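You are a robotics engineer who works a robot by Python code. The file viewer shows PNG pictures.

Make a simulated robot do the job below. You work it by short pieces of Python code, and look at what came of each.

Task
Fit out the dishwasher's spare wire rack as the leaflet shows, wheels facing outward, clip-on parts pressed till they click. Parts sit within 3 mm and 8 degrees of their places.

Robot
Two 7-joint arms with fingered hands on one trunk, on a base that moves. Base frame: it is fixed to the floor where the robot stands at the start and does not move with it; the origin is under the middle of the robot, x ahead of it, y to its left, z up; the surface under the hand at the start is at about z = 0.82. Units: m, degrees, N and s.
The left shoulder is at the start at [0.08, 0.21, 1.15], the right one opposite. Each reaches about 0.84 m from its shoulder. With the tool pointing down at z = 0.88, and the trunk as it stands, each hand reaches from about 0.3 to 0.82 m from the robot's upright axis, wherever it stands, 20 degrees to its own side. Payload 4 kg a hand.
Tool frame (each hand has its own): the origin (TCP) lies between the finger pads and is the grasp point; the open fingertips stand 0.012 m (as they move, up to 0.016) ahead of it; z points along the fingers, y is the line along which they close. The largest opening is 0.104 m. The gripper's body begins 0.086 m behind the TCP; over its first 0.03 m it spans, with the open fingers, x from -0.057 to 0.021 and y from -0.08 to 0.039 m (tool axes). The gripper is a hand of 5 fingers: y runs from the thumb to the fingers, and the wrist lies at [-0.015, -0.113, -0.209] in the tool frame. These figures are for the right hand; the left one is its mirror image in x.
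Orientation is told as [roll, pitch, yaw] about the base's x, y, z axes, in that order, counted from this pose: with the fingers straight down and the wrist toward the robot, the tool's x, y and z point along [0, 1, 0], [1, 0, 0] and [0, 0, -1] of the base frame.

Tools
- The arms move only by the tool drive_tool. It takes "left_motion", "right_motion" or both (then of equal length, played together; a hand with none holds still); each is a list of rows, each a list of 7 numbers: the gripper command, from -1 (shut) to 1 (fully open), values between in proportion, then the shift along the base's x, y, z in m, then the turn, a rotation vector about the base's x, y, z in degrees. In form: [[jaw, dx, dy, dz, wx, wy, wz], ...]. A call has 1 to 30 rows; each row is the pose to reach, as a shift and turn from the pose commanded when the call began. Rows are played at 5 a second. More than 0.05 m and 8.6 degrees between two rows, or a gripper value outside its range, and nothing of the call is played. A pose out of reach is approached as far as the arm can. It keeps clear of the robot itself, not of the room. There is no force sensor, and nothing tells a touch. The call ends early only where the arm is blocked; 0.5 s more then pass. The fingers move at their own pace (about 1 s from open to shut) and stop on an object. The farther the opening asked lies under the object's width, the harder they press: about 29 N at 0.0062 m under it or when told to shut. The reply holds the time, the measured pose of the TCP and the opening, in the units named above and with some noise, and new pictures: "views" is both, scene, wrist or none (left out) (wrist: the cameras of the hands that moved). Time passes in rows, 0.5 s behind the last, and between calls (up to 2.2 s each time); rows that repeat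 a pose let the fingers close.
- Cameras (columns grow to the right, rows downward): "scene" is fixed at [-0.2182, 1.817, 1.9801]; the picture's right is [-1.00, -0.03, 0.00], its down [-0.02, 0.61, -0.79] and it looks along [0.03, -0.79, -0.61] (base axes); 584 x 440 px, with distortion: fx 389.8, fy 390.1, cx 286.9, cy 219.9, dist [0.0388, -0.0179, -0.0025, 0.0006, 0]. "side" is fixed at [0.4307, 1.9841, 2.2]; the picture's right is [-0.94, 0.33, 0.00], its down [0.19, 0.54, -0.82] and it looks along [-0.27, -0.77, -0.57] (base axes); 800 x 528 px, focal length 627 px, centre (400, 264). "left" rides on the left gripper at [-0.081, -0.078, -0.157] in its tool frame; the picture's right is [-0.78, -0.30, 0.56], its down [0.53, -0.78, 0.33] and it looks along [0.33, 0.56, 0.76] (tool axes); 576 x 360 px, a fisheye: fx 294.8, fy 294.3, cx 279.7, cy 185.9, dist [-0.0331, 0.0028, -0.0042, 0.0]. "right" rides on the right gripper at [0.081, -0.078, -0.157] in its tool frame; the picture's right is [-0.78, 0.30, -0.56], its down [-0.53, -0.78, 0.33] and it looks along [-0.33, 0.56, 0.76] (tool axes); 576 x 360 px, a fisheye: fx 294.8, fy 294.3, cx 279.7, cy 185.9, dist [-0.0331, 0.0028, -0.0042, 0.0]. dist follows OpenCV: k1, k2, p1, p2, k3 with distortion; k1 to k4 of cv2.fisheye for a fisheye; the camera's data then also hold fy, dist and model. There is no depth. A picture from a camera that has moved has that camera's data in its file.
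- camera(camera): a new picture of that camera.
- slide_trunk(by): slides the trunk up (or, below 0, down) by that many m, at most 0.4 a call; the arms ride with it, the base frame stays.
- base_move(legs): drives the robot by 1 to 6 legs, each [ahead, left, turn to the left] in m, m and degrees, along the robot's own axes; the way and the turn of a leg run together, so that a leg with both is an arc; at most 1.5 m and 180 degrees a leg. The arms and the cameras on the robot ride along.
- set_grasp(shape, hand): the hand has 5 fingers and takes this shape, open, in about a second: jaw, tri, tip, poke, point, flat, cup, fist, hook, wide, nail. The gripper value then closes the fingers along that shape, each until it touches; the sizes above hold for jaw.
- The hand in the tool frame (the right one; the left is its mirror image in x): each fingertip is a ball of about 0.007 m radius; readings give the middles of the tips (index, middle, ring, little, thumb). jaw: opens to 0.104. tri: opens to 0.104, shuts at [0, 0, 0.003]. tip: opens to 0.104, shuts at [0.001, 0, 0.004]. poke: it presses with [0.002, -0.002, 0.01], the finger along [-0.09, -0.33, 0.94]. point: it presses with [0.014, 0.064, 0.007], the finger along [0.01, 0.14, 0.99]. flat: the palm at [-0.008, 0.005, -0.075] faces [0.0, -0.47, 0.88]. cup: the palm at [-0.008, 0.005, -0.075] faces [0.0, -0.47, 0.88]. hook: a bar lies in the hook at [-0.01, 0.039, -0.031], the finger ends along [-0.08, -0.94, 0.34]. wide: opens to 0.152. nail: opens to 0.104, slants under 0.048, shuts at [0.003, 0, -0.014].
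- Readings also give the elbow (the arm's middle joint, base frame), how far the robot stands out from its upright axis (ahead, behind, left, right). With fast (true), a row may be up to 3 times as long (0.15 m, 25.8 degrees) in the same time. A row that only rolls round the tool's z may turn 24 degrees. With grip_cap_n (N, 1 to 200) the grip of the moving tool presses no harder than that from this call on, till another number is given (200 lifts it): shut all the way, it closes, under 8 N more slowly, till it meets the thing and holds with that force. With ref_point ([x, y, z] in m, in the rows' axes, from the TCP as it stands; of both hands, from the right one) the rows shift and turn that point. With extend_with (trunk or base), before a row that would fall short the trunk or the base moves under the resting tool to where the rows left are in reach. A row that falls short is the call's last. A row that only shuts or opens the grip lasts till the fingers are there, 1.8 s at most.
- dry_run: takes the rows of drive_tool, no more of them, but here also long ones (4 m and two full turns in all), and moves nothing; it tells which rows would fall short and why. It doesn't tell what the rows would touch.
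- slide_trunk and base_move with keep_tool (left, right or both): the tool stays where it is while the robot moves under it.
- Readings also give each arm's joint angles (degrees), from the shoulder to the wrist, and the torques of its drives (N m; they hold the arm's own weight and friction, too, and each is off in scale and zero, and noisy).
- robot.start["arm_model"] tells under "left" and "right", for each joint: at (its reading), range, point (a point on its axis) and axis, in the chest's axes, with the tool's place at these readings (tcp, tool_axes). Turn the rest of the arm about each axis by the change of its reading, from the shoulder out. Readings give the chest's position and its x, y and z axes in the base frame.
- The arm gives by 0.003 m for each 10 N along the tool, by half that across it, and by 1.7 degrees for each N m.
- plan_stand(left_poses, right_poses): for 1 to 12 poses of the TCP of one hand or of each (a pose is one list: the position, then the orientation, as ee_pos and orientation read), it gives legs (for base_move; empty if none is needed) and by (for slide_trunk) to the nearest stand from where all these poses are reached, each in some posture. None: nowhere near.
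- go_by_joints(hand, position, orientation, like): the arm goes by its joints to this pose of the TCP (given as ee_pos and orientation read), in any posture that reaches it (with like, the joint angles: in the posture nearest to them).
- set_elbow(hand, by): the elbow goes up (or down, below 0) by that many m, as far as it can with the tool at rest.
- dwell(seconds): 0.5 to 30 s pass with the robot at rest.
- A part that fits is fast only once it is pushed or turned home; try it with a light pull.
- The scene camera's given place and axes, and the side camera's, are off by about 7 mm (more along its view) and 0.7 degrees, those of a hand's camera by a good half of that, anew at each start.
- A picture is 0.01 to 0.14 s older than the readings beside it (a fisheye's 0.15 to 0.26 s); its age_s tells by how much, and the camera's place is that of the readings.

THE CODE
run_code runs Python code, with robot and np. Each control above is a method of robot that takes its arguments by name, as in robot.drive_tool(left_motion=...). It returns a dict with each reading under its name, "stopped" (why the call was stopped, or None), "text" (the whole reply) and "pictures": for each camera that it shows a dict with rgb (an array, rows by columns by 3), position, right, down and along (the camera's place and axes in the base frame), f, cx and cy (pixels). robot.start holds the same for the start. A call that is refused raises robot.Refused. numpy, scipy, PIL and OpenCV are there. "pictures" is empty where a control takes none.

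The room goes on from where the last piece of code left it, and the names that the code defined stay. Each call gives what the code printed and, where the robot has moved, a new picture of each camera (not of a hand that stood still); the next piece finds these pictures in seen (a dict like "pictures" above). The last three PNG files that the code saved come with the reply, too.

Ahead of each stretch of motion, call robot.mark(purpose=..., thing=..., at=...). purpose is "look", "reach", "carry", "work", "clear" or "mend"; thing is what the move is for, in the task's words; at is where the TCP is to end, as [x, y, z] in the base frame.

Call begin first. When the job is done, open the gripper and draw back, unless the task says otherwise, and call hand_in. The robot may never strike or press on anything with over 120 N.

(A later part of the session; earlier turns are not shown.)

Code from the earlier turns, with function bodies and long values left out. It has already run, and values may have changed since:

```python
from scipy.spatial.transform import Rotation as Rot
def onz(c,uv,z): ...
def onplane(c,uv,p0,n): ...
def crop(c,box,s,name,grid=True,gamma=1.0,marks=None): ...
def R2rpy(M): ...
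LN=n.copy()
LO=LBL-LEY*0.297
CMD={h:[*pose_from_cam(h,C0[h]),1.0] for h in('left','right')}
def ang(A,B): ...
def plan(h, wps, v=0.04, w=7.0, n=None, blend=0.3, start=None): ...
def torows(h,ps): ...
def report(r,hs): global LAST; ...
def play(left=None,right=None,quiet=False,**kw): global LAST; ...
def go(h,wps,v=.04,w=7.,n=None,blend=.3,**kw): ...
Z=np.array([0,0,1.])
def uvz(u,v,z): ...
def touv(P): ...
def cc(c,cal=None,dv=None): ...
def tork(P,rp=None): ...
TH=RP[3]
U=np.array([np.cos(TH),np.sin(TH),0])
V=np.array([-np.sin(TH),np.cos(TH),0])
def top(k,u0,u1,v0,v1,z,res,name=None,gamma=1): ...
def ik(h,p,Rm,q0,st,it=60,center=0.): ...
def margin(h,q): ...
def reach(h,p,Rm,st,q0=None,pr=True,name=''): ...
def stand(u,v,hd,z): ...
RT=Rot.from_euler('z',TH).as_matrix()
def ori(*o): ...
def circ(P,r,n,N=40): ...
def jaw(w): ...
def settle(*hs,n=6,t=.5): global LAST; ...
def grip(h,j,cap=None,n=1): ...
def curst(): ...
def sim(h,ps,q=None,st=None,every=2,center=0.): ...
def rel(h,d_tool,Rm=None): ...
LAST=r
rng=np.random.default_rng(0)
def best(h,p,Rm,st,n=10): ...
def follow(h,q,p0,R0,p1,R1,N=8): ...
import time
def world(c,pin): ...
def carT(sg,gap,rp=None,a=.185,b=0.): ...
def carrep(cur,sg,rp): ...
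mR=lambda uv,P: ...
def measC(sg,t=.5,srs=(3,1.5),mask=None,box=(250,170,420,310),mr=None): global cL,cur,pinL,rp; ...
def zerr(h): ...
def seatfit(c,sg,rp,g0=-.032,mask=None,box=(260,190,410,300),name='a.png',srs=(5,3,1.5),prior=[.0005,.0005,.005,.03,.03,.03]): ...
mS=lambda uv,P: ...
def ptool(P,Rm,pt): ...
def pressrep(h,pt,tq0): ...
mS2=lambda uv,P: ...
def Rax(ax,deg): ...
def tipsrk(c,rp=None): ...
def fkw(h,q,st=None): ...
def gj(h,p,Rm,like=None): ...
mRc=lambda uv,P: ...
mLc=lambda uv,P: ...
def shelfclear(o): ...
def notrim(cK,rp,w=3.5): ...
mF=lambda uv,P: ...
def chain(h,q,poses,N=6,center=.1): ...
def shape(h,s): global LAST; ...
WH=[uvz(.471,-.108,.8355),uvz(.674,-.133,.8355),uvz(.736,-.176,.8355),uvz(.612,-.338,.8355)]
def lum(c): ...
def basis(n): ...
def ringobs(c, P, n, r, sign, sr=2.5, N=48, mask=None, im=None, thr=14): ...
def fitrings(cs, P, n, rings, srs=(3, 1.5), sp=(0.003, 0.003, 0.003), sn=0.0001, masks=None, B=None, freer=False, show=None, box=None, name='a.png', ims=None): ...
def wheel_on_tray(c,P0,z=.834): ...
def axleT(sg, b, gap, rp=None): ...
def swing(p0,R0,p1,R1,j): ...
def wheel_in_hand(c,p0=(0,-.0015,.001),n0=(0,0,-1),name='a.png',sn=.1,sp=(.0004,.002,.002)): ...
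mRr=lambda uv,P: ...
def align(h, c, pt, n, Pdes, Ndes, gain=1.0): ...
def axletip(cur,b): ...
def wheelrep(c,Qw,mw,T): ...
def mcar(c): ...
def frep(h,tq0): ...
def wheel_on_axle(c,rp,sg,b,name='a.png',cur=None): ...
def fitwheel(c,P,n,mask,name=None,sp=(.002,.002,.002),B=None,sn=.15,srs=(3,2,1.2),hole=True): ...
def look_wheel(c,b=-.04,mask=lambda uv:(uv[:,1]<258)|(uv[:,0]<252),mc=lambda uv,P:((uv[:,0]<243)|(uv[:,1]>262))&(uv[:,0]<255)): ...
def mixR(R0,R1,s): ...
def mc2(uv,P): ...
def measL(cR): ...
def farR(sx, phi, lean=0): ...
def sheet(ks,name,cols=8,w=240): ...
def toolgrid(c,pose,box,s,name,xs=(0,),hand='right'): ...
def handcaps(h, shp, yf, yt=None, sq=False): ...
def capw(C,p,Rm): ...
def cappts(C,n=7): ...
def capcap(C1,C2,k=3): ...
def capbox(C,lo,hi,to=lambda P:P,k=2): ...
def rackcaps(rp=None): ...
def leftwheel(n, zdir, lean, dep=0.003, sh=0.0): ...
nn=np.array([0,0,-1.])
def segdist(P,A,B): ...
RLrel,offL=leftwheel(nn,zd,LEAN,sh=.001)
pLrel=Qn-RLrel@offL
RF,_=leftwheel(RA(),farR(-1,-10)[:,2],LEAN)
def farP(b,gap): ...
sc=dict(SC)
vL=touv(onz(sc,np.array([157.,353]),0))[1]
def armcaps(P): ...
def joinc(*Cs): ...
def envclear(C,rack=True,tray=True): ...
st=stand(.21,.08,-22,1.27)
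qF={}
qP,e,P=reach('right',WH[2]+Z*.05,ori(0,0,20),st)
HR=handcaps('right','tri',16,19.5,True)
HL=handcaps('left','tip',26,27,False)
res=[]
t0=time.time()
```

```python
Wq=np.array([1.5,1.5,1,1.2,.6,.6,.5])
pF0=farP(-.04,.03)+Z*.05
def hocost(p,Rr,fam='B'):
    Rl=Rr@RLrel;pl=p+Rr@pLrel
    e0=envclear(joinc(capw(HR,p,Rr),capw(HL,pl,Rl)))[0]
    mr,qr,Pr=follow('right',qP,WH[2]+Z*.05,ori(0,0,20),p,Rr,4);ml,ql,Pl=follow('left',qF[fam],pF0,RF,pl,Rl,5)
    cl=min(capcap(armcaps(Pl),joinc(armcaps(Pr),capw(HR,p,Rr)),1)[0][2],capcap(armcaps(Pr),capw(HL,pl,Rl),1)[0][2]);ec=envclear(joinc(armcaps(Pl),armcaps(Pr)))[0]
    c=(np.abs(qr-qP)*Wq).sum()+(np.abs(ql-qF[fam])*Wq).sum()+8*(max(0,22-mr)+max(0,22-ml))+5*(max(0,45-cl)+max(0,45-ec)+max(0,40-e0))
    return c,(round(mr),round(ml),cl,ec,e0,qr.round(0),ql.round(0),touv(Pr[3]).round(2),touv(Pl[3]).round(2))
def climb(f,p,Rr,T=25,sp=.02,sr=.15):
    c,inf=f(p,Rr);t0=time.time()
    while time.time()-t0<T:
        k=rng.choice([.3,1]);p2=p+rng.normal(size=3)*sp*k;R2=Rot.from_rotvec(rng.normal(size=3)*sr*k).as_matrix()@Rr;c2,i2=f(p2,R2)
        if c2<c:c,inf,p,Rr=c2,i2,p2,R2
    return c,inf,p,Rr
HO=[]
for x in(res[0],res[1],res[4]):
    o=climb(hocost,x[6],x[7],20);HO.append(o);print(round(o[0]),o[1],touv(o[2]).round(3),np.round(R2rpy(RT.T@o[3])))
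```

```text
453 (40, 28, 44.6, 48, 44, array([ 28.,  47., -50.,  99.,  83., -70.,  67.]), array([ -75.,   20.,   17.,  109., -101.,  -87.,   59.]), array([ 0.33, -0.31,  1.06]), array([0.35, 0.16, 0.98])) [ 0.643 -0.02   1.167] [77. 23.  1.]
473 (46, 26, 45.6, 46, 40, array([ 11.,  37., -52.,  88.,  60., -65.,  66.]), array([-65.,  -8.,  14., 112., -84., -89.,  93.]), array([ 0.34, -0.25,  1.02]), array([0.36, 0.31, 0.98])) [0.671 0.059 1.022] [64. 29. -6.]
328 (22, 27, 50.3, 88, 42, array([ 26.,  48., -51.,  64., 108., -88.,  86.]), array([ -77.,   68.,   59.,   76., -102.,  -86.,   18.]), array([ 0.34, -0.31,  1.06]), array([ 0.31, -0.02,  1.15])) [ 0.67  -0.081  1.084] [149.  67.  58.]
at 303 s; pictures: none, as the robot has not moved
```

```python
pHO,RHO=HO[1][2],HO[1][3];RLH=RHO@RLrel;pLH=pHO+RHO@pLrel
print(touv(pLH).round(3),(RLH.T@np.array([U,V,Z]).T).round(2))
def stT(st): return np.array([st[0],st[1],st[3]]),Rot.from_euler('z',st[2],degrees=True).as_matrix()
def bodymap(p,Rm,sa,sb):
    (ta,Ra),(tb,Rb)=stT(sa),stT(sb);return tb+Rb@Ra.T@(p-ta),Rb@Ra.T@Rm
def ststep(sa,sb,s): return [a+(b-a)*s for a,b in zip(sa,sb)]
stN=curst();stF=stand(.21,.08,-22,stN[3])
pLpre=pLH-RLH[:,2]*.05;pLn,RLn=bodymap(pLpre,RLH,stF,stN)
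RW3=ori(0,0,20);pRpre=uvz(.71,-.175,.99);pRn,RRn=bodymap(pRpre,RW3,stF,stN)
print(touv(pLn),touv(pRn))
pl0,Rl0,_=CMD['left'];pr0,Rr0,_=CMD['right']
psR=plan('right',[(uvz(.42,.27,.97),mixR(Rr0,RRn,.2),None),(uvz(.48,.15,1.03),mixR(Rr0,RRn,.65),None),(pRn,RRn,jaw(.038))],v=.04,w=7.5)
psL=plan('left',[(pl0+Z*.06,None,jaw(.03),.015),(uvz(.76,.38,1.02),mixR(Rl0,RLn,.2),None),(pLn,RLn,None)],v=.03,w=7,start=[pl0,Rl0,jaw(.03)])
print(len(psR),len(psL))
def both(psL,psR,HLc,HRc,st=None,qL=None,qR=None,every=2,rack=True,tray=True):
    N=max(len(psL),len(psR));psL=list(psL)+[psL[-1]]*(N-len(psL));psR=list(psR)+[psR[-1]]*(N-len(psR))
    oL=sim('left',psL,qL,st,0,.05);oR=sim('right',psR,qR,st,0,.05)
    for i in sorted(set(list(range(0,N,every))+[N-1])):
        (ql,Pl,pl,Rl),(qr,Pr,pr_,Rr)=oL[i],oR[i];L_=joinc(armcaps(Pl),capw(HLc,pl,Rl));R_=joinc(armcaps(Pr),capw(HRc,pr_,Rr))
        print(i,'L',ql.round(0),round(margin('left',ql)),envclear(L_,rack,tray),'R',qr.round(0),round(margin('right',qr)),envclear(R_,rack,tray),capcap(L_,R_,1)[0])
    return oL,oR
oL,oR=both(psL,psR,handcaps('left','tri',22),handcaps('right','tri',26))
for s in np.linspace(0,1,6):
    s_=ststep(stN,stF,s);o=[]
    for h,oo,C in(('left',oL,HL),('right',oR,HR)):
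        p,Rm,P=fkw(h,oo[-1][0],s_);o.append(envclear(joinc(armcaps(P),capw(C,p,Rm))))
    print(s,o)
```

```text
[0.666 0.063 1.024] [[-0.24  0.93 -0.29]
 [ 0.57  0.38  0.73]
 [ 0.78  0.01 -0.62]]
[0.49924399 0.36669337 1.05494706] [0.64852519 0.16414323 0.99      ]
19 18
0 L [ -3.  58.  -6.  37.   0. -57.   9.] 35 (-8, 'rack') R [ 19.  -3. -99.  95. -55. -57. -64.] 48 (27, 'rack') ('elbow', 'lt1', 87.4)
2 L [ -3.  59.  -6.  40.   0. -61.   9.] 38 (2, 'rack') R [  21.   21. -117.  110.  -38.  -78.  -43.] 30 (25, 'rack') ('elbow', 'lt2', 80.3)
4 L [ -3.  59.  -6.  45.  -0. -66.   9.] 43 (10, 'shelf') R [  30.   31. -123.  123.  -28.  -86.  -31.] 24 (24, 'rack') ('elbow', 'palm', 79.0)
6 L [ -2.  47.  -6.  70.  -5. -73.  14.] 42 (10, 'shelf') R [  37.   32. -117.  129.  -18.  -86.  -28.] 18 (23, 'rack') ('elbow', 'palm', 85.8)
8 L [ -3.  34.  -7.  91. -13. -75.  21.] 40 (62, 'rack') R [  44.   30. -106.  133.   -6.  -87.  -29.] 14 (39, 'rack') ('fore', 'palm', 107.5)
10 L [ -9.  20.  -8. 106. -29. -73.  34.] 41 (67, 'rack') R [ 43.  27. -86. 133.   9. -91. -31.] 14 (57, 'rack') ('cam', 'palm', 77.2)
12 L [-17.   7. -12. 116. -49. -72.  52.] 31 (72, 'rack') R [ 39.  35. -72. 125.  24. -90. -21.] 22 (62, 'rack') ('cam', 'palm', 41.4)
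14 L [-24.  -3. -19. 119. -72. -79.  71.] 28 (77, 'rack') R [ 35.  44. -66. 111.  35. -83. -10.] 32 (52, 'rack') ('cam', 'cam', 15.4)
16 L [-26.  -8. -29. 118. -89. -90.  85.] 25 (83, 'rack') R [ 30.  51. -63.  94.  45. -76.  -3.] 39 (41, 'rack') ('cam', 'cam', 71.8)
18 L [-21.  -9. -35. 117. -92. -91.  87.] 24 (84, 'rack') R [ 27.  54. -62.  84.  50. -72.  -1.] 43 (35, 'rack') ('cam', 'cam', 115.8)
0.0 [(81, 'rack'), (35, 'rack')]
0.2 [(81, 'rack'), (37, 'rack')]
0.4 [(81, 'rack'), (58, 'shelf')]
0.6000000000000001 [(81, 'rack'), (51, 'shelf')]
0.8 [(83, 'rack'), (45, 'shelf')]
1.0 [(75, 'rack'), (41, 'shelf')]
at 303 s; pictures: none, as the robot has not moved
```

```python
psL=plan('left',[(pl0+Z*.035,None,jaw(.03),.012),(uvz(.74,.38,.98),mixR(Rl0,RLn,.1),None),(pLn,RLn,None)],v=.03,w=6,start=[pl0,Rl0,jaw(.03)])
psL=[[pl0,Rl0,jaw(.03)]]*2+psL
print(len(psL))
oL,oR=both(psL,psR,handcaps('left','tri',22),handcaps('right','tri',26))
N=len(psL);psR2=psR+[psR[-1]]*(N-len(psR))
print(robot.dry_run(left_motion=torows('left',psL),right_motion=torows('right',psR2))['text'])
```

```text
21
0 L [ -3.  58.  -6.  36.   0. -57.   9.] 34 (-9, 'rack') R [ 19.  -3. -99.  95. -55. -57. -64.] 48 (27, 'rack') ('elbow', 'lt1', 86.7)
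2 L [ -3.  58.  -6.  37.   0. -57.   9.] 35 (-8, 'rack') R [  21.   21. -117.  110.  -38.  -78.  -43.] 30 (25, 'rack') ('elbow', 'lt2', 74.5)
4 L [ -3.  59.  -6.  39.   0. -60.   9.] 37 (-4, 'rack') R [  30.   31. -123.  123.  -28.  -86.  -31.] 24 (24, 'rack') ('elbow', 'palm', 77.8)
6 L [ -2.  52.  -6.  53.  -1. -67.  10.] 48 (11, 'rack') R [  37.   32. -117.  129.  -18.  -86.  -28.] 18 (23, 'rack') ('elbow', 'palm', 83.5)
8 L [ -1.  40.  -6.  75.  -3. -74.  11.] 41 (19, 'rack') R [  44.   30. -106.  133.   -6.  -87.  -29.] 14 (39, 'rack') ('fore', 'palm', 122.2)
10 L [ -3.  28.  -7.  93. -11. -75.  18.] 40 (29, 'rack') R [ 43.  27. -86. 133.   9. -91. -31.] 14 (57, 'rack') ('cam', 'palm', 121.6)
12 L [ -8.  17.  -8. 107. -24. -72.  31.] 40 (40, 'rack') R [ 39.  35. -72. 125.  24. -90. -21.] 22 (62, 'rack') ('cam', 'palm', 62.6)
14 L [-14.   6. -11. 115. -43. -71.  47.] 32 (52, 'rack') R [ 35.  44. -66. 111.  35. -83. -10.] 32 (52, 'rack') ('cam', 'palm', 60.7)
16 L [-20.  -3. -17. 119. -64. -75.  66.] 28 (64, 'rack') R [ 30.  51. -63.  94.  45. -76.  -3.] 39 (41, 'rack') ('cam', 'cam', 38.2)
18 L [-24.  -8. -26. 119. -83. -85.  81.] 28 (77, 'rack') R [ 27.  54. -62.  84.  50. -72.  -1.] 43 (35, 'rack') ('cam', 'cam', 99.2)
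20 L [-22.  -9. -35. 117. -92. -91.  87.] 24 (84, 'rack') R [ 28.  56. -65.  84.  52. -70.   1.] 45 (35, 'rack') ('cam', 'cam', 115.8)
every row is in reach
left fingertips at the last pose, as now bent (base frame): [[0.547, 0.309, 1.062], [0.539, 0.326, 1.056], [0.474, 0.321, 1.085], [0.463, 0.329, 1.083], [0.533, 0.308, 1.047]]
right fingertips at the last pose, as now bent (base frame): [[0.682, 0.115, 0.986], [0.69, 0.1, 0.986], [0.67, 0.068, 1.045], [0.675, 0.058, 1.052], [0.639, 0.079, 0.987]]
at 303 s; pictures: scene, side
```

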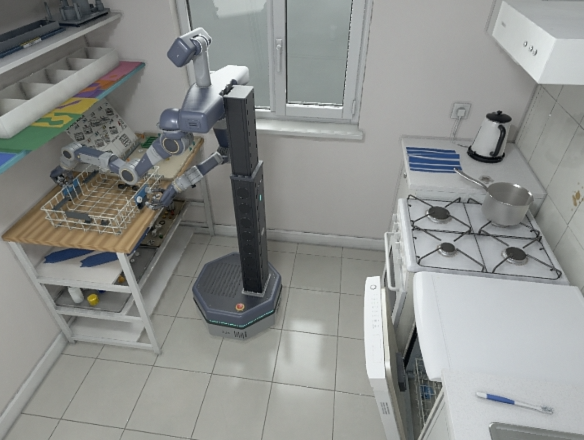

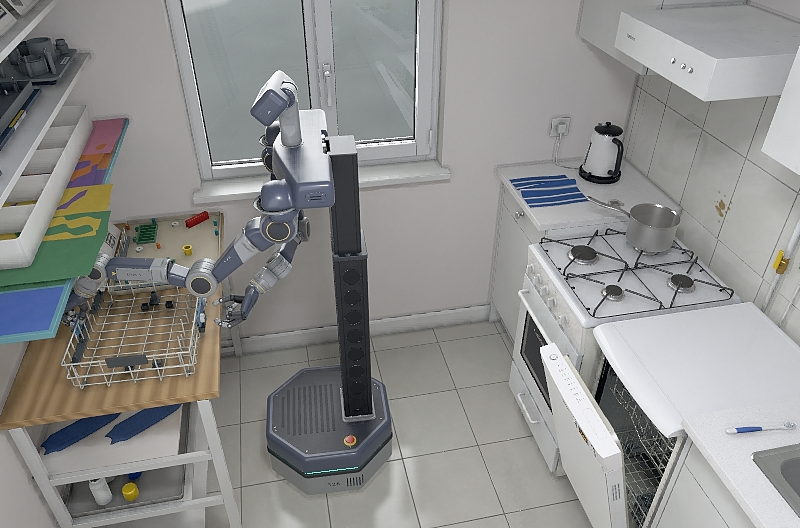

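```python
robot.mark(purpose='clear',thing='rack',at=pLn.tolist())
grip('left',jaw(.03),200)
robot.mark(purpose='reach',thing='wheel',at=pRpre.tolist())
psL=psL[1:];r=play(left=psL,right=psR)
print(touv(r['left_elbow']).round(2),touv(r['right_elbow']).round(2),r['chest position'])
shape('left','tip')
for s in np.linspace(0,1,6):
    s_=ststep(curst(),stF[:3]+[curst()[3]],s);o=[]
    for h,C in(('left',handcaps('left','tip',59)),('right',HR)):
        p,Rm,P=fkw(h,np.array(LAST[h+'_joint angles']),s_);o.append(envclear(joinc(armcaps(P),capw(C,p,Rm))))
    print(s,o)
```

```text
left t 304.9 pos [0.8738, 0.2571, 0.9276] [-0.9, -0.8, -10.3] err mm [-0.1  2.  -0.3] deg [-0.3  0.  -0.1] w 0.0311 q [-2.4, 57.1, -5.7, 38.0, 0.7, -57.2, 8.1]
left t 310.1 pos [0.5357, 0.3123, 1.0538] [-24.5, -46.5, 43.8] err mm [-0.3  1.7 -1.1] deg [ 0.1  0.1 -0.2] w 0.0311 q [-26.5, -9.5, -29.4, 118.2, -91.5, -90.5, 86.9]
right t 310.1 pos [0.6625, 0.0928, 0.9896] [0.0, -0.2, 31.2] err mm [ 0.  -0.3 -0.4] deg [ 0.1 -0.2  0.3] w 0.0355 q [14.6, 43.6, -38.0, 84.6, 36.5, -81.8, -11.3]
[0.14 0.51 0.98] [ 0.33 -0.03  1.04] [0.1233, 0.2475, 1.27]
0.0 [(56, 'rack'), (37, 'rack')]
0.2 [(56, 'rack'), (38, 'rack')]
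0.4 [(56, 'rack'), (59, 'shelf')]
0.6000000000000001 [(56, 'rack'), (51, 'shelf')]
0.8 [(61, 'rack'), (45, 'shelf')]
1.0 [(74, 'rack'), (40, 'shelf')]
at 311 s; pictures: scene, right, left, side
```

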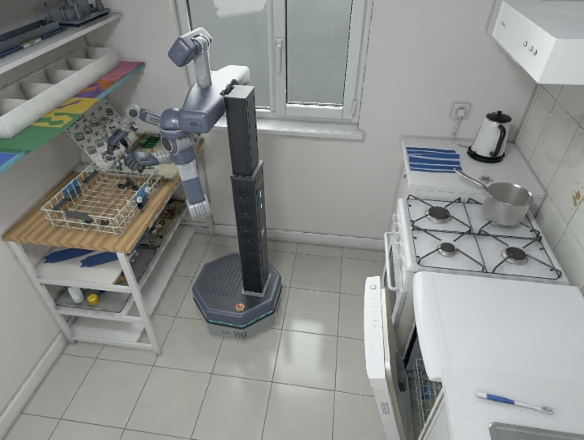

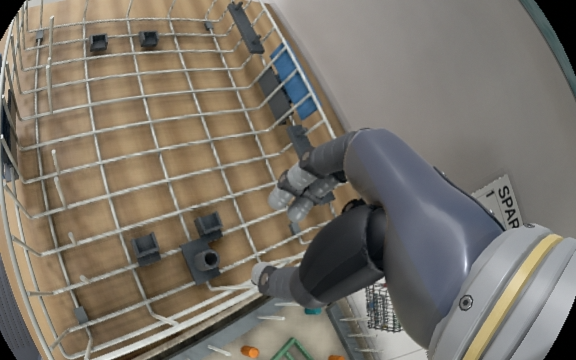

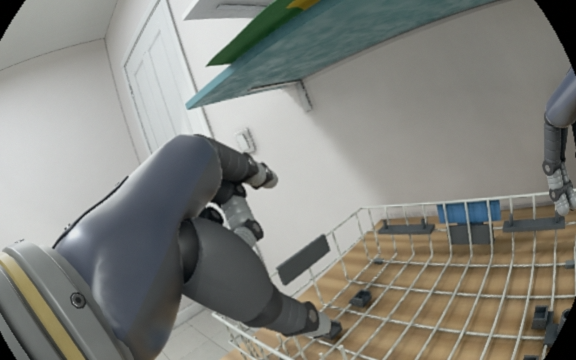

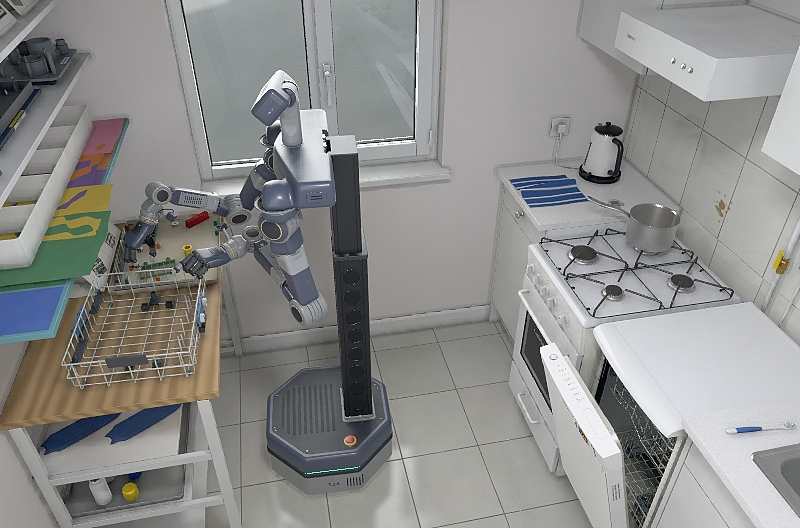

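```python
cL,cR=settle('left','right');vClipR=cR['name'];vClipL=cL['name']
def ride(u,v,hd):
    x0=LAST['robot x, y, heading'];old={h:CMD[h][:2] for h in CMD}
    x,y,th=x0;t=stand(u,v,hd,0);d=np.array([t[0]-x,t[1]-y]);dt=np.radians(t[2]-th);a=np.radians(th);d=np.array([[np.cos(a),np.sin(a)],[-np.sin(a),np.cos(a)]])@d
    if abs(dt)>1e-4: d=np.linalg.solve(np.array([[np.sin(dt),np.cos(dt)-1],[1-np.cos(dt),np.sin(dt)]])/dt,d)
    r=robot.base_move(legs=[[float(d[0]),float(d[1]),float(np.degrees(dt))]]);x1=r['robot x, y, heading']
    for h in('left','right'): CMD[h][0],CMD[h][1]=bodymap(*old[h],list(x0)+[0],list(x1)+[0])
    report(r,['left','right']);print('base uv',touv([x1[0],x1[1],0]).round(3),round(x1[2]-np.degrees(TH),1),'elbows',touv(r['left_elbow']).round(2),touv(r['right_elbow']).round(2),r['chest position']);return r
robot.mark(purpose='reach',thing='wheel',at=pRpre.tolist())
r=ride(.21,.08,-22)
cL,cR=settle('left','right')
top(cc(cR),.6,.84,-.3,-.04,.834,.00025,'a.png',gamma=.8);
```

```text
shot L61
  left act-cmd [ 0.8  1.1 -3.3] [ 0.16 -0.04 -0.1 ] read-cmd [-0.1  0.7 -2.7] w 0.0952 tips [[-1.3, 54.9, 2.2], [9.5, -3.6, -47.2], [-0.4, -59.0, 1.9]]
shot R73
  right act-cmd [ 0.5 -0.3  0.1] [-0.02 -0.2   0.27] read-cmd [ 0.1 -0.4 -0.4] w 0.0355 tips [[9.4, 26.0, 3.8], [-7.8, 26.2, 3.8], [0.1, -27.2, 3.2]]
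left t 317.5 pos [0.6275, -0.0098, 1.0533] [-24.6, -46.7, 26.4] err mm [-1.1  0.  -1.6] deg [ 0.2 -0.1 -0.3] w 0.0952 q [-26.5, -9.5, -29.5, 118.1, -91.6, -90.7, 86.9]
right t 317.5 pos [0.6838, -0.2562, 0.9895] [-0.1, -0.2, 13.8] err mm [-0.5 -1.  -0.5] deg [-0.  -0.2  0.3] w 0.0355 q [14.5, 43.6, -38.0, 84.6, 36.5, -81.7, -11.4]
base uv [0.207 0.08  0.   ] -22.2 elbows [0.32 0.3  0.98] [ 0.35 -0.28  1.04] [0.2175, 0.0524, 1.2705]
shot L62
  left act-cmd [ 1.2  0.8 -2.5] [ 0.2  -0.05 -0.19] read-cmd [-1.1  0.3 -1.7] w 0.0952 tips [[-1.3, 54.9, 2.2], [9.5, -3.6, -47.2], [-0.4, -59.0, 1.9]]
shot R74
  right act-cmd [ 1.1  1.1 -0.2] [-0.07 -0.23  0.27] read-cmd [-0.4 -0.7 -0.6] w 0.0355 tips [[9.4, 26.0, 3.8], [-7.8, 26.2, 3.8], [0.1, -27.2, 3.2]]
at 320 s; pictures: scene, right, left, side, a.png
```

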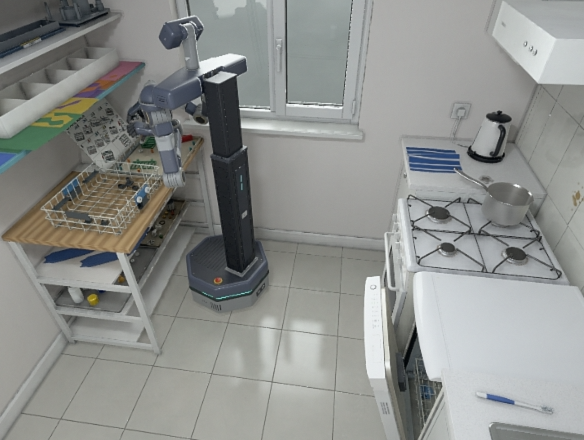

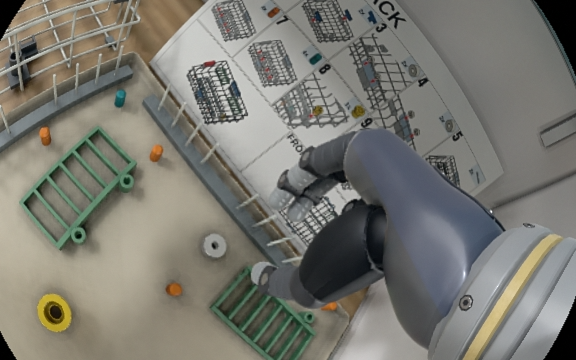

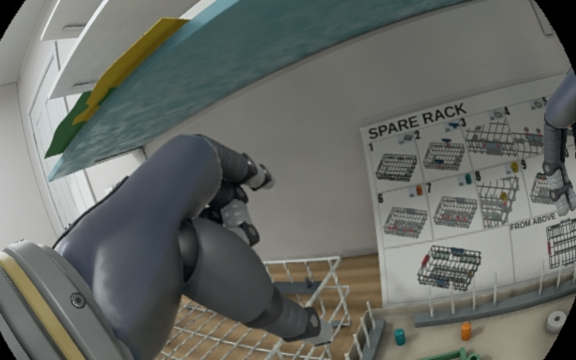

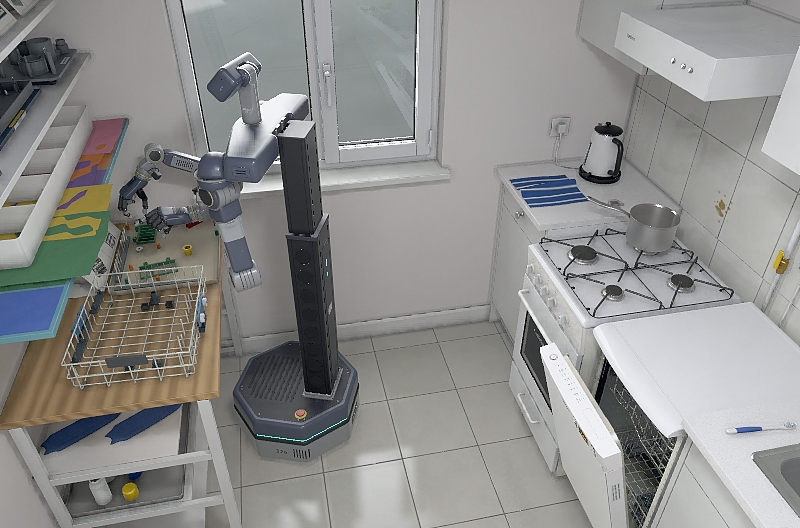

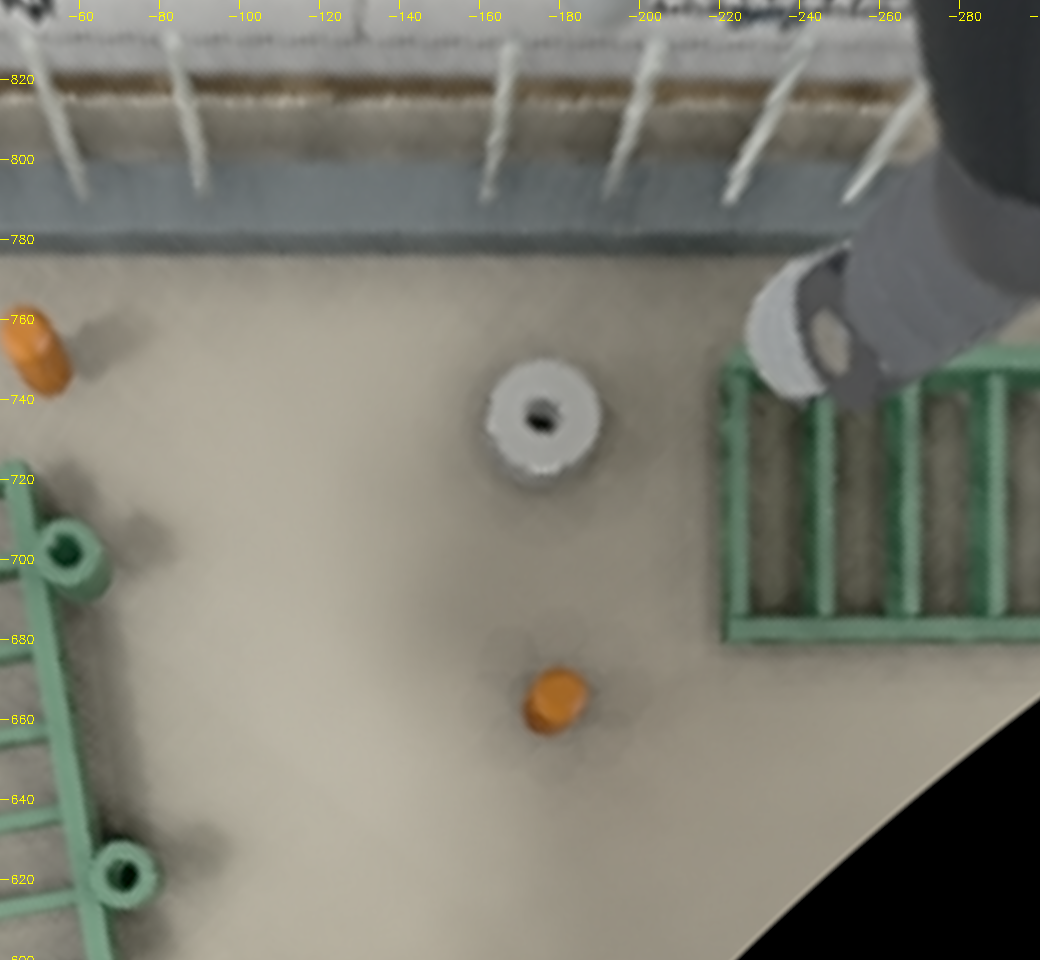

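```python
Q,d=wheel_on_tray(cR,WH[2]);print(touv(Q))
tv=[.003,-.028,-.059,-.090,-.161,-.192,-.222,-.252]
TIN2=(['tine']*8+['bar'],np.array([uvz(.789,v,.836) for v in tv]+[uvz(.789,.02,.83)]),np.array([uvz(.789,v,.888) for v in tv]+[uvz(.789,-.27,.83)]),np.array([.002]*8+[.01]))
OBST=joinc(TIN2,(['shelfB','cap'],np.array([uvz(.68,-.226,.835),uvz(.664,-.178,.824)]),np.array([uvz(.75,-.226,.835),uvz(.664,-.178,.846)]),np.array([.007,.006])))
for ps_ in(-70,-55,-40,-20,0,20,40,60,80):
    Rm=ori(0,0,ps_);p=Q+Z*.002;m,q,P=follow('right',np.array(LAST['right_joint angles']),*CMD['right'][:2],p,Rm)
    print(ps_,capcap(capw(handcaps('right','tri',26,27),p,Rm),OBST,2),round(m),q.round(0),touv(P[3]).round(2),round(ang(Rm,RHO)))
```

```text
rings n [48, 48] med 0.18 d [ 0.1  0.2 -0. ] tilt [-0. -0.] r [np.float64(13.92), np.float64(4.52)]
wheel in tool [ -6.4  25.9 155.9]
[ 0.73608488 -0.17578533  0.8339658 ]
-70 [('md1', 'shelfB', 5.1), ('md0', 'shelfB', 5.8)] 29 [-17.  43. -30.  48. -17. -86.  89.] [ 0.4  -0.17  1.04] 80
-55 [('md1', 'shelfB', 6.6), ('md0', 'shelfB', 7.3)] 35 [ -9.  39. -38.  57. -13. -80.  77.] [ 0.38 -0.19  1.03] 74
-40 [('ix2', 'tine', 6.2), ('ix1', 'tine', 7.2)] 37 [ -2.  36. -43.  64.  -8. -72.  62.] [ 0.36 -0.21  1.02] 69
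-20 [('ix2', 'tine', 6.8), ('ix1', 'bar', 7.0)] 37 [  7.  34. -48.  68.   2. -62.  39.] [ 0.34 -0.23  1.02] 68
0 [('md2', 'tine', 3.4), ('ix2', 'tine', 4.1)] 37 [ 14.  35. -51.  68.  20. -55.  12.] [ 0.33 -0.25  1.02] 71
20 [('md2', 'tine', 4.9), ('md1', 'tine', 5.9)] 37 [ 17.  39. -53.  63.  41. -54. -18.] [ 0.34 -0.27  1.03] 79
40 [('lt2', 'tine', 1.8), ('lt1', 'tine', 3.4)] 37 [ 16.  45. -53.  53.  61. -58. -47.] [ 0.36 -0.28  1.05] 90
60 [('lt2', 'tine', 2.1), ('lt1', 'tine', 3.1)] 36 [ 10.  53. -52.  38.  75. -66. -74.] [ 0.39 -0.28  1.08] 104
80 [('lt2', 'tine', -1.9), ('lt1', 'tine', -0.0)] 13 [  -0.   62.  -49.   15.   83.  -76. -101.] [ 0.44 -0.25  1.12] 118
at 320 s; pictures: none, as the robot has not moved
```

```python
RW=ori(0,0,-25);bias=cR['pose'][0]-CMD['right'][0]
p=Q+Z*.04-bias*[1,1,0]
robot.mark(purpose='reach',thing='wheel',at=Q.tolist())
go('right',[(p-U*.008+Z*.03,mixR(CMD['right'][1],RW,.85),None),(p,RW,None,.02)],v=.03)
cR=settle('right');tq0=cR['tq'];Q,d=wheel_on_tray(cR,Q);print(touv(Q))
crop(cR,(130,80,400,360),4,'a.png',gamma=.8);
```

```text
right t 322.4 pos [0.7135, -0.2542, 0.8737] [0.1, -0.1, -30.8] err mm [ 1.9  1.3 -0.3] deg [ 0.  -0.1  0.4] w 0.0355 q [0.7, 34.6, -38.4, 71.9, -2.5, -70.5, 40.7]
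shot R75
  right act-cmd [ 1.   0.5 -0.6] [-0.12 -0.11  0.39] read-cmd [ 1.8  1.5 -0.6] w 0.0355 tips [[9.4, 26.0, 3.8], [-7.8, 26.2, 3.8], [0.1, -27.2, 3.2]]
rings n [48, 48] med 0.19 d [-1.6 -1.5  0. ] tilt [ 0. -0.] r [np.float64(13.92), np.float64(4.52)]
wheel in tool [-1.5 -0.9 39.4]
[ 0.73463692 -0.17742188  0.83401914]
at 324 s; pictures: scene, right, side, a.png
```

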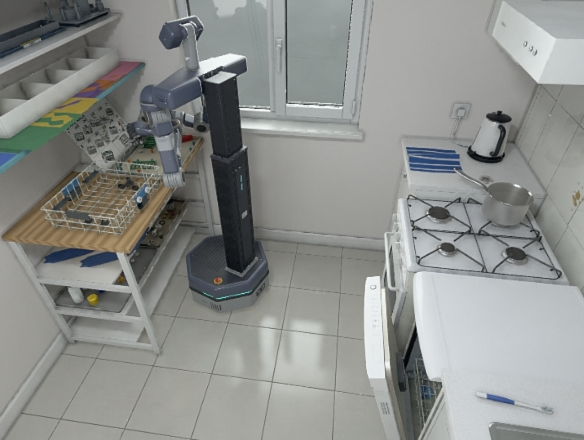

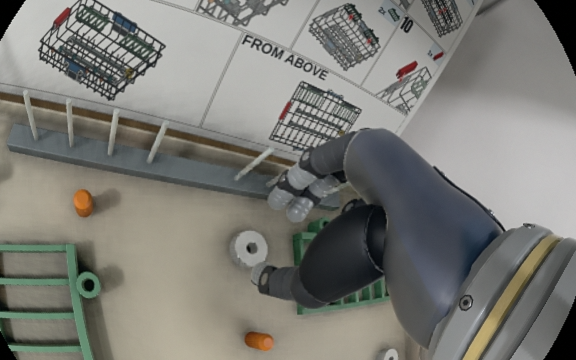

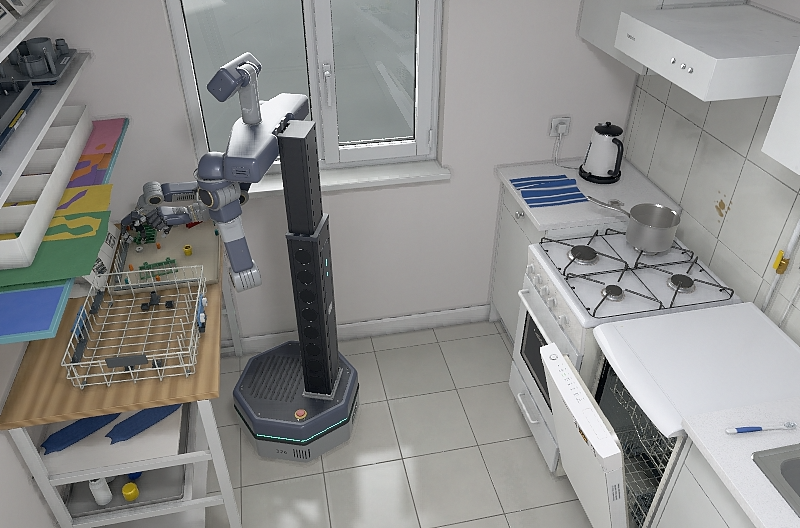

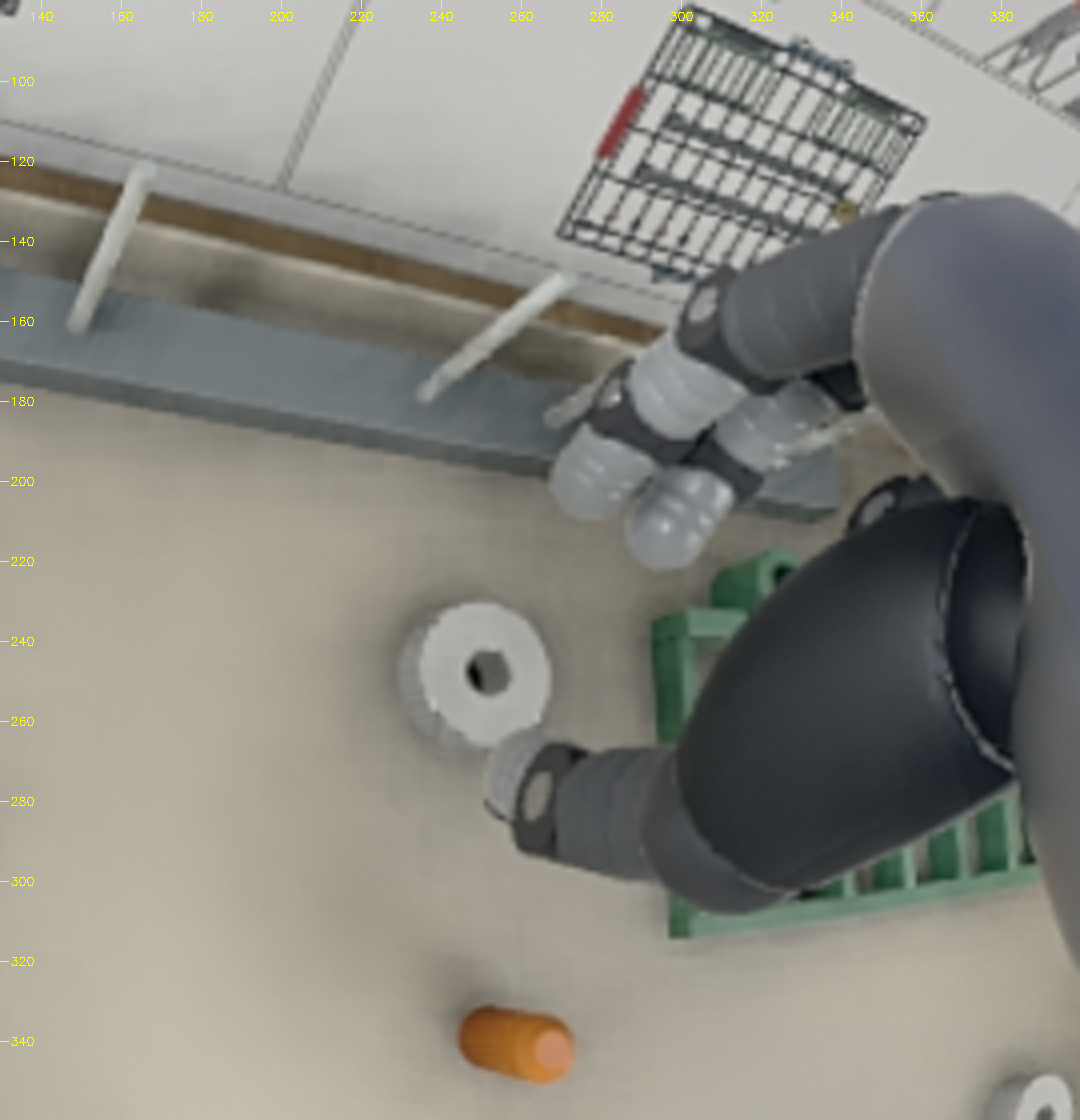

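```python
p=rel('right',d-np.array([0,0,.0012]))
robot.mark(purpose='reach',thing='wheel',at=p.tolist())
go('right',[(p,None,None)],v=.016);frep('right',tq0)
grip('right',-1,12);print(np.array(LAST['right_fingertips'])[[0,1,4]]*1e3)
robot.mark(purpose='carry',thing='wheel',at=pHO.tolist())
go('right',[(p+Z*.04-U*.004,None,-1)],v=.016)
cR=settle('right');Qw,mw=wheel_in_hand(cR,(0,-.001,.001))
p0,R0_,_=CMD['right'];pl0,Rl0,_=CMD['left']
psR=plan('right',[(p0+Z*.04-U*.015+V*.01,mixR(R0_,RHO,.1),None),(pHO,RHO,None)],v=.035,w=7)
psL=plan('left',[(pLH-RLH[:,2]*.045,RLH,jaw(.04))],n=len(psR))
oL,oR=both(psL,psR,handcaps('left','tip',40),HR,tray=False)
print(robot.dry_run(left_motion=torows('left',psL),right_motion=torows('right',psR))['text'])
```

```text
right t 325.3 pos [0.7117, -0.2561, 0.836] [0.2, -0.1, -30.6] err mm [1.6 0.1 0.2] deg [ 0.1 -0.2  0.6] w 0.0354 q [0.4, 32.5, -38.6, 67.2, -4.1, -64.2, 42.0]
  F(a,b,z) [-1.2  0.5  3.7] err [1.6 0.4 0.2] w 0.0354
right t 326.1 pos [0.7115, -0.256, 0.8365] [0.2, 0.0, -30.6] err mm [1.4 0.2 0.7] deg [ 0.2 -0.1  0.6] w 0.0177 q [0.4, 32.6, -38.6, 67.2, -3.9, -64.4, 41.9]
[[  9.   15.3   5.2]
 [ -7.8  15.7   4.4]
 [ -0.7 -22.7   4.4]]
right t 327.5 pos [0.7066, -0.2551, 0.8758] [0.1, -0.2, -30.8] err mm [ 0.5  0.7 -0. ] deg [-0.  -0.2  0.4] w 0.0169 q [1.9, 33.9, -39.4, 73.8, -2.4, -71.4, 40.6]
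shot R76
  right act-cmd [1.2 1.4 0.7] [-0.08 -0.15  0.41] read-cmd [ 0.6  1.2 -0. ] w 0.0168 tips [[9.7, 15.4, 5.2], [-8.6, 14.5, 2.5], [-0.3, -19.4, 2.9]]
wheel [31, 32, 14] med 0.23 [ 0.  -1.5  1.6] [-0.002  0.093 -0.996] sd [ 0.3  0.3  0.6 12.9 23.4]
0 L [-24.  -8. -32. 117. -91. -91.  86.] 24 (75, 'rack') R [  2.  34. -39.  74.  -1. -73.  40.] 42 (52, 'table') ('cam', 'fore', 75.0)
2 L [-18.  -9. -36. 117. -92. -89.  87.] 26 (81, 'rack') R [  3.  35. -35.  82.  10. -80.  39.] 35 (86, 'shelf') ('cam', 'fore', 72.1)
4 L [-13. -10. -41. 117. -92. -88.  87.] 27 (86, 'rack') R [  2.  36. -33.  84.  22. -83.  44.] 32 (73, 'shelf') ('cam', 'fore', 69.6)
6 L [ -7. -11. -45. 117. -93. -86.  87.] 29 (89, 'rack') R [  2.  36. -34.  86.  34. -82.  51.] 33 (51, 'shelf') ('cam', 'fore', 67.0)
8 L [ -2. -12. -49. 117. -94. -84.  87.] 30 (92, 'rack') R [  2.  35. -35.  86.  45. -78.  57.] 37 (40, 'shelf') ('th0', 'th0', 49.0)
10 L [  4. -14. -53. 117. -95. -82.  87.] 30 (96, 'rack') R [  1.  33. -36.  87.  53. -72.  61.] 43 (39, 'shelf') ('th0', 'th1', 25.6)
11 L [  6. -15. -55. 117. -96. -81.  88.] 30 (98, 'rack') R [  1.  33. -37.  86.  55. -70.  62.] 45 (40, 'shelf') ('th0', 'thIP', 25.2)
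every row is in reach
left fingertips at the last pose, as now bent (base frame): [[0.67, 0.011, 1.088], [0.593, 0.006, 1.074], [0.582, 0.021, 1.073], [0.575, 0.032, 1.072], [0.599, -0.023, 1.006]]
right fingertips at the last pose, as now bent (base frame): [[0.691, -0.01, 1.019], [0.682, -0.016, 1.006], [0.658, -0.083, 1.028], [0.651, -0.092, 1.022], [0.656, -0.008, 1.029]]
at 331 s; pictures: scene, right, side, a.png
```

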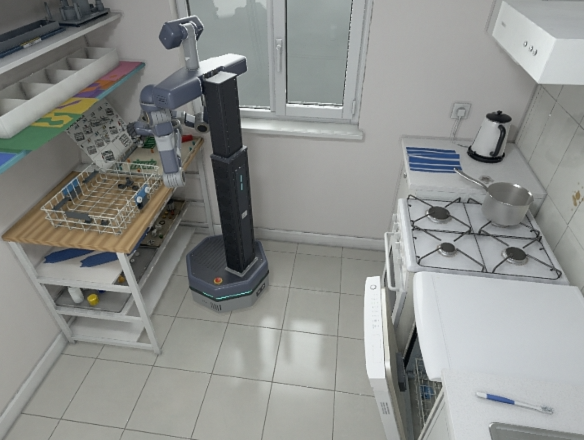

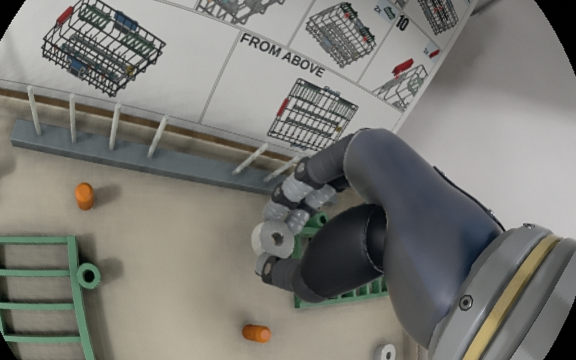

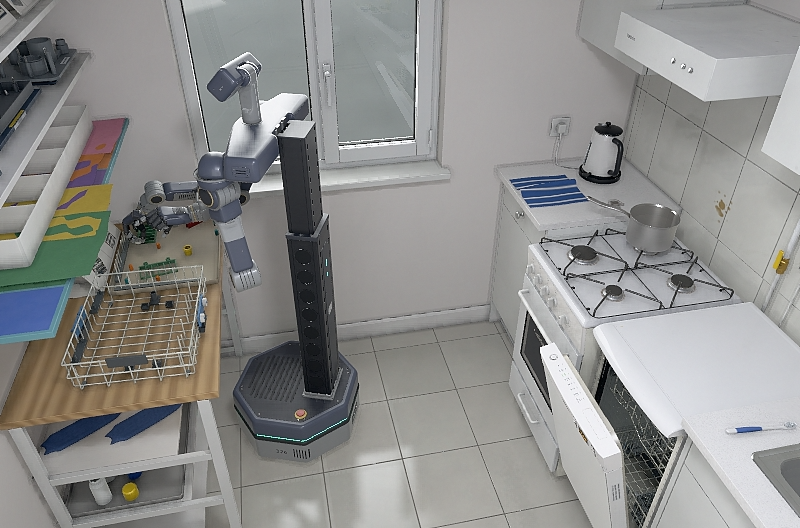

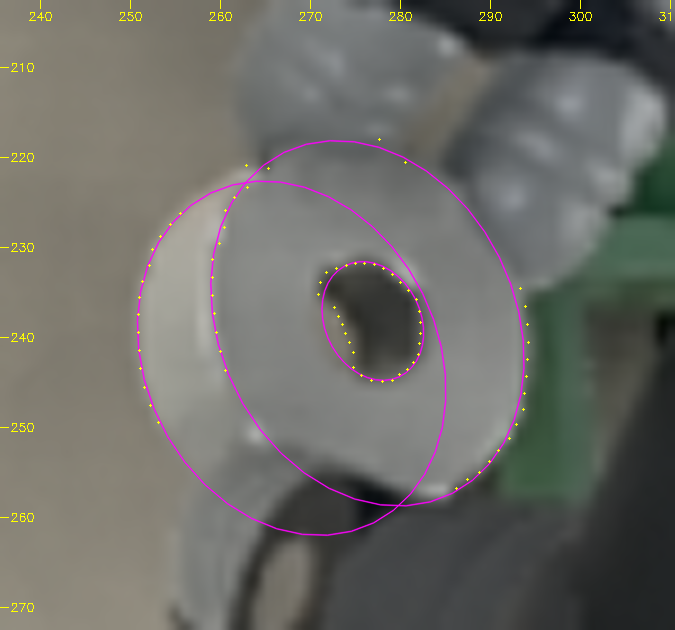

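```python
r=play(left=psL,right=psR)
cL,cR=settle('left','right');Qw,mw=wheel_in_hand(cR,Qw,mw,name='a.png')
Pw,nw=cR['pose'][0]+cR['pose'][1]@Qw,cR['pose'][1]@mw
tp,tR=cL['pose'];print('wheel in left',((Pw-tp)@tR*1e3).round(1),(nw@tR).round(3),'wanted',offL*1e3,RLrel.T@nn)
crop(cc(cL),(220,120,420,320),5,'b.png',gamma=.8,marks=[circ(Pw,.014,nw),circ(Pw-nw*.01,.014,nw),circ(Pw,.0045,nw)]);
```

```text
left t 336.4 pos [0.6339, -0.0055, 1.0493] [-24.4, -46.6, 26.9] err mm [ 0.1  0.5 -2.5] deg [0.2 0.1 0. ] w 0.0386 q [-25.9, -10.1, -28.5, 117.8, -91.2, -89.6, 87.6]
right t 336.4 pos [0.6708, -0.0131, 1.0205] [64.2, 28.4, -11.7] err mm [-2.2  0.7 -1.1] deg [-0.1 -0.2  0.1] w 0.0165 q [-11.4, 28.9, -19.0, 87.8, 47.7, -75.9, 57.1]
shot L63
  left act-cmd [-1.1  1.5 -3.6] [ 0.21  0.02 -0.04] read-cmd [-0.   0.1 -2.8] w 0.0386 tips [[-0.5, 27.5, 4.1], [9.5, -3.6, -47.2], [0.3, -28.2, 2.3]]
shot R77
  right act-cmd [-0.9  1.1 -0.5] [-0.13 -0.22  0.15] read-cmd [-2.2  0.7 -1.1] w 0.0165 tips [[8.8, 13.2, 5.3], [-8.8, 13.9, 3.2], [-0.3, -19.4, 2.9]]
wheel [29, 25, 13] med 0.32 [ 0.4 -2.1  0.4] [ 0.037  0.067 -0.997] sd [ 0.4  0.4  0.8 13.1 24.7]
wheel in left [-5.   2.1 46. ] [-0.994  0.051 -0.098] wanted [-3.11949949 -0.5         4.01838495] [-0.98768834  0.         -0.15643447]
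at 337 s; pictures: scene, right, left, side, a.png, b.png
```

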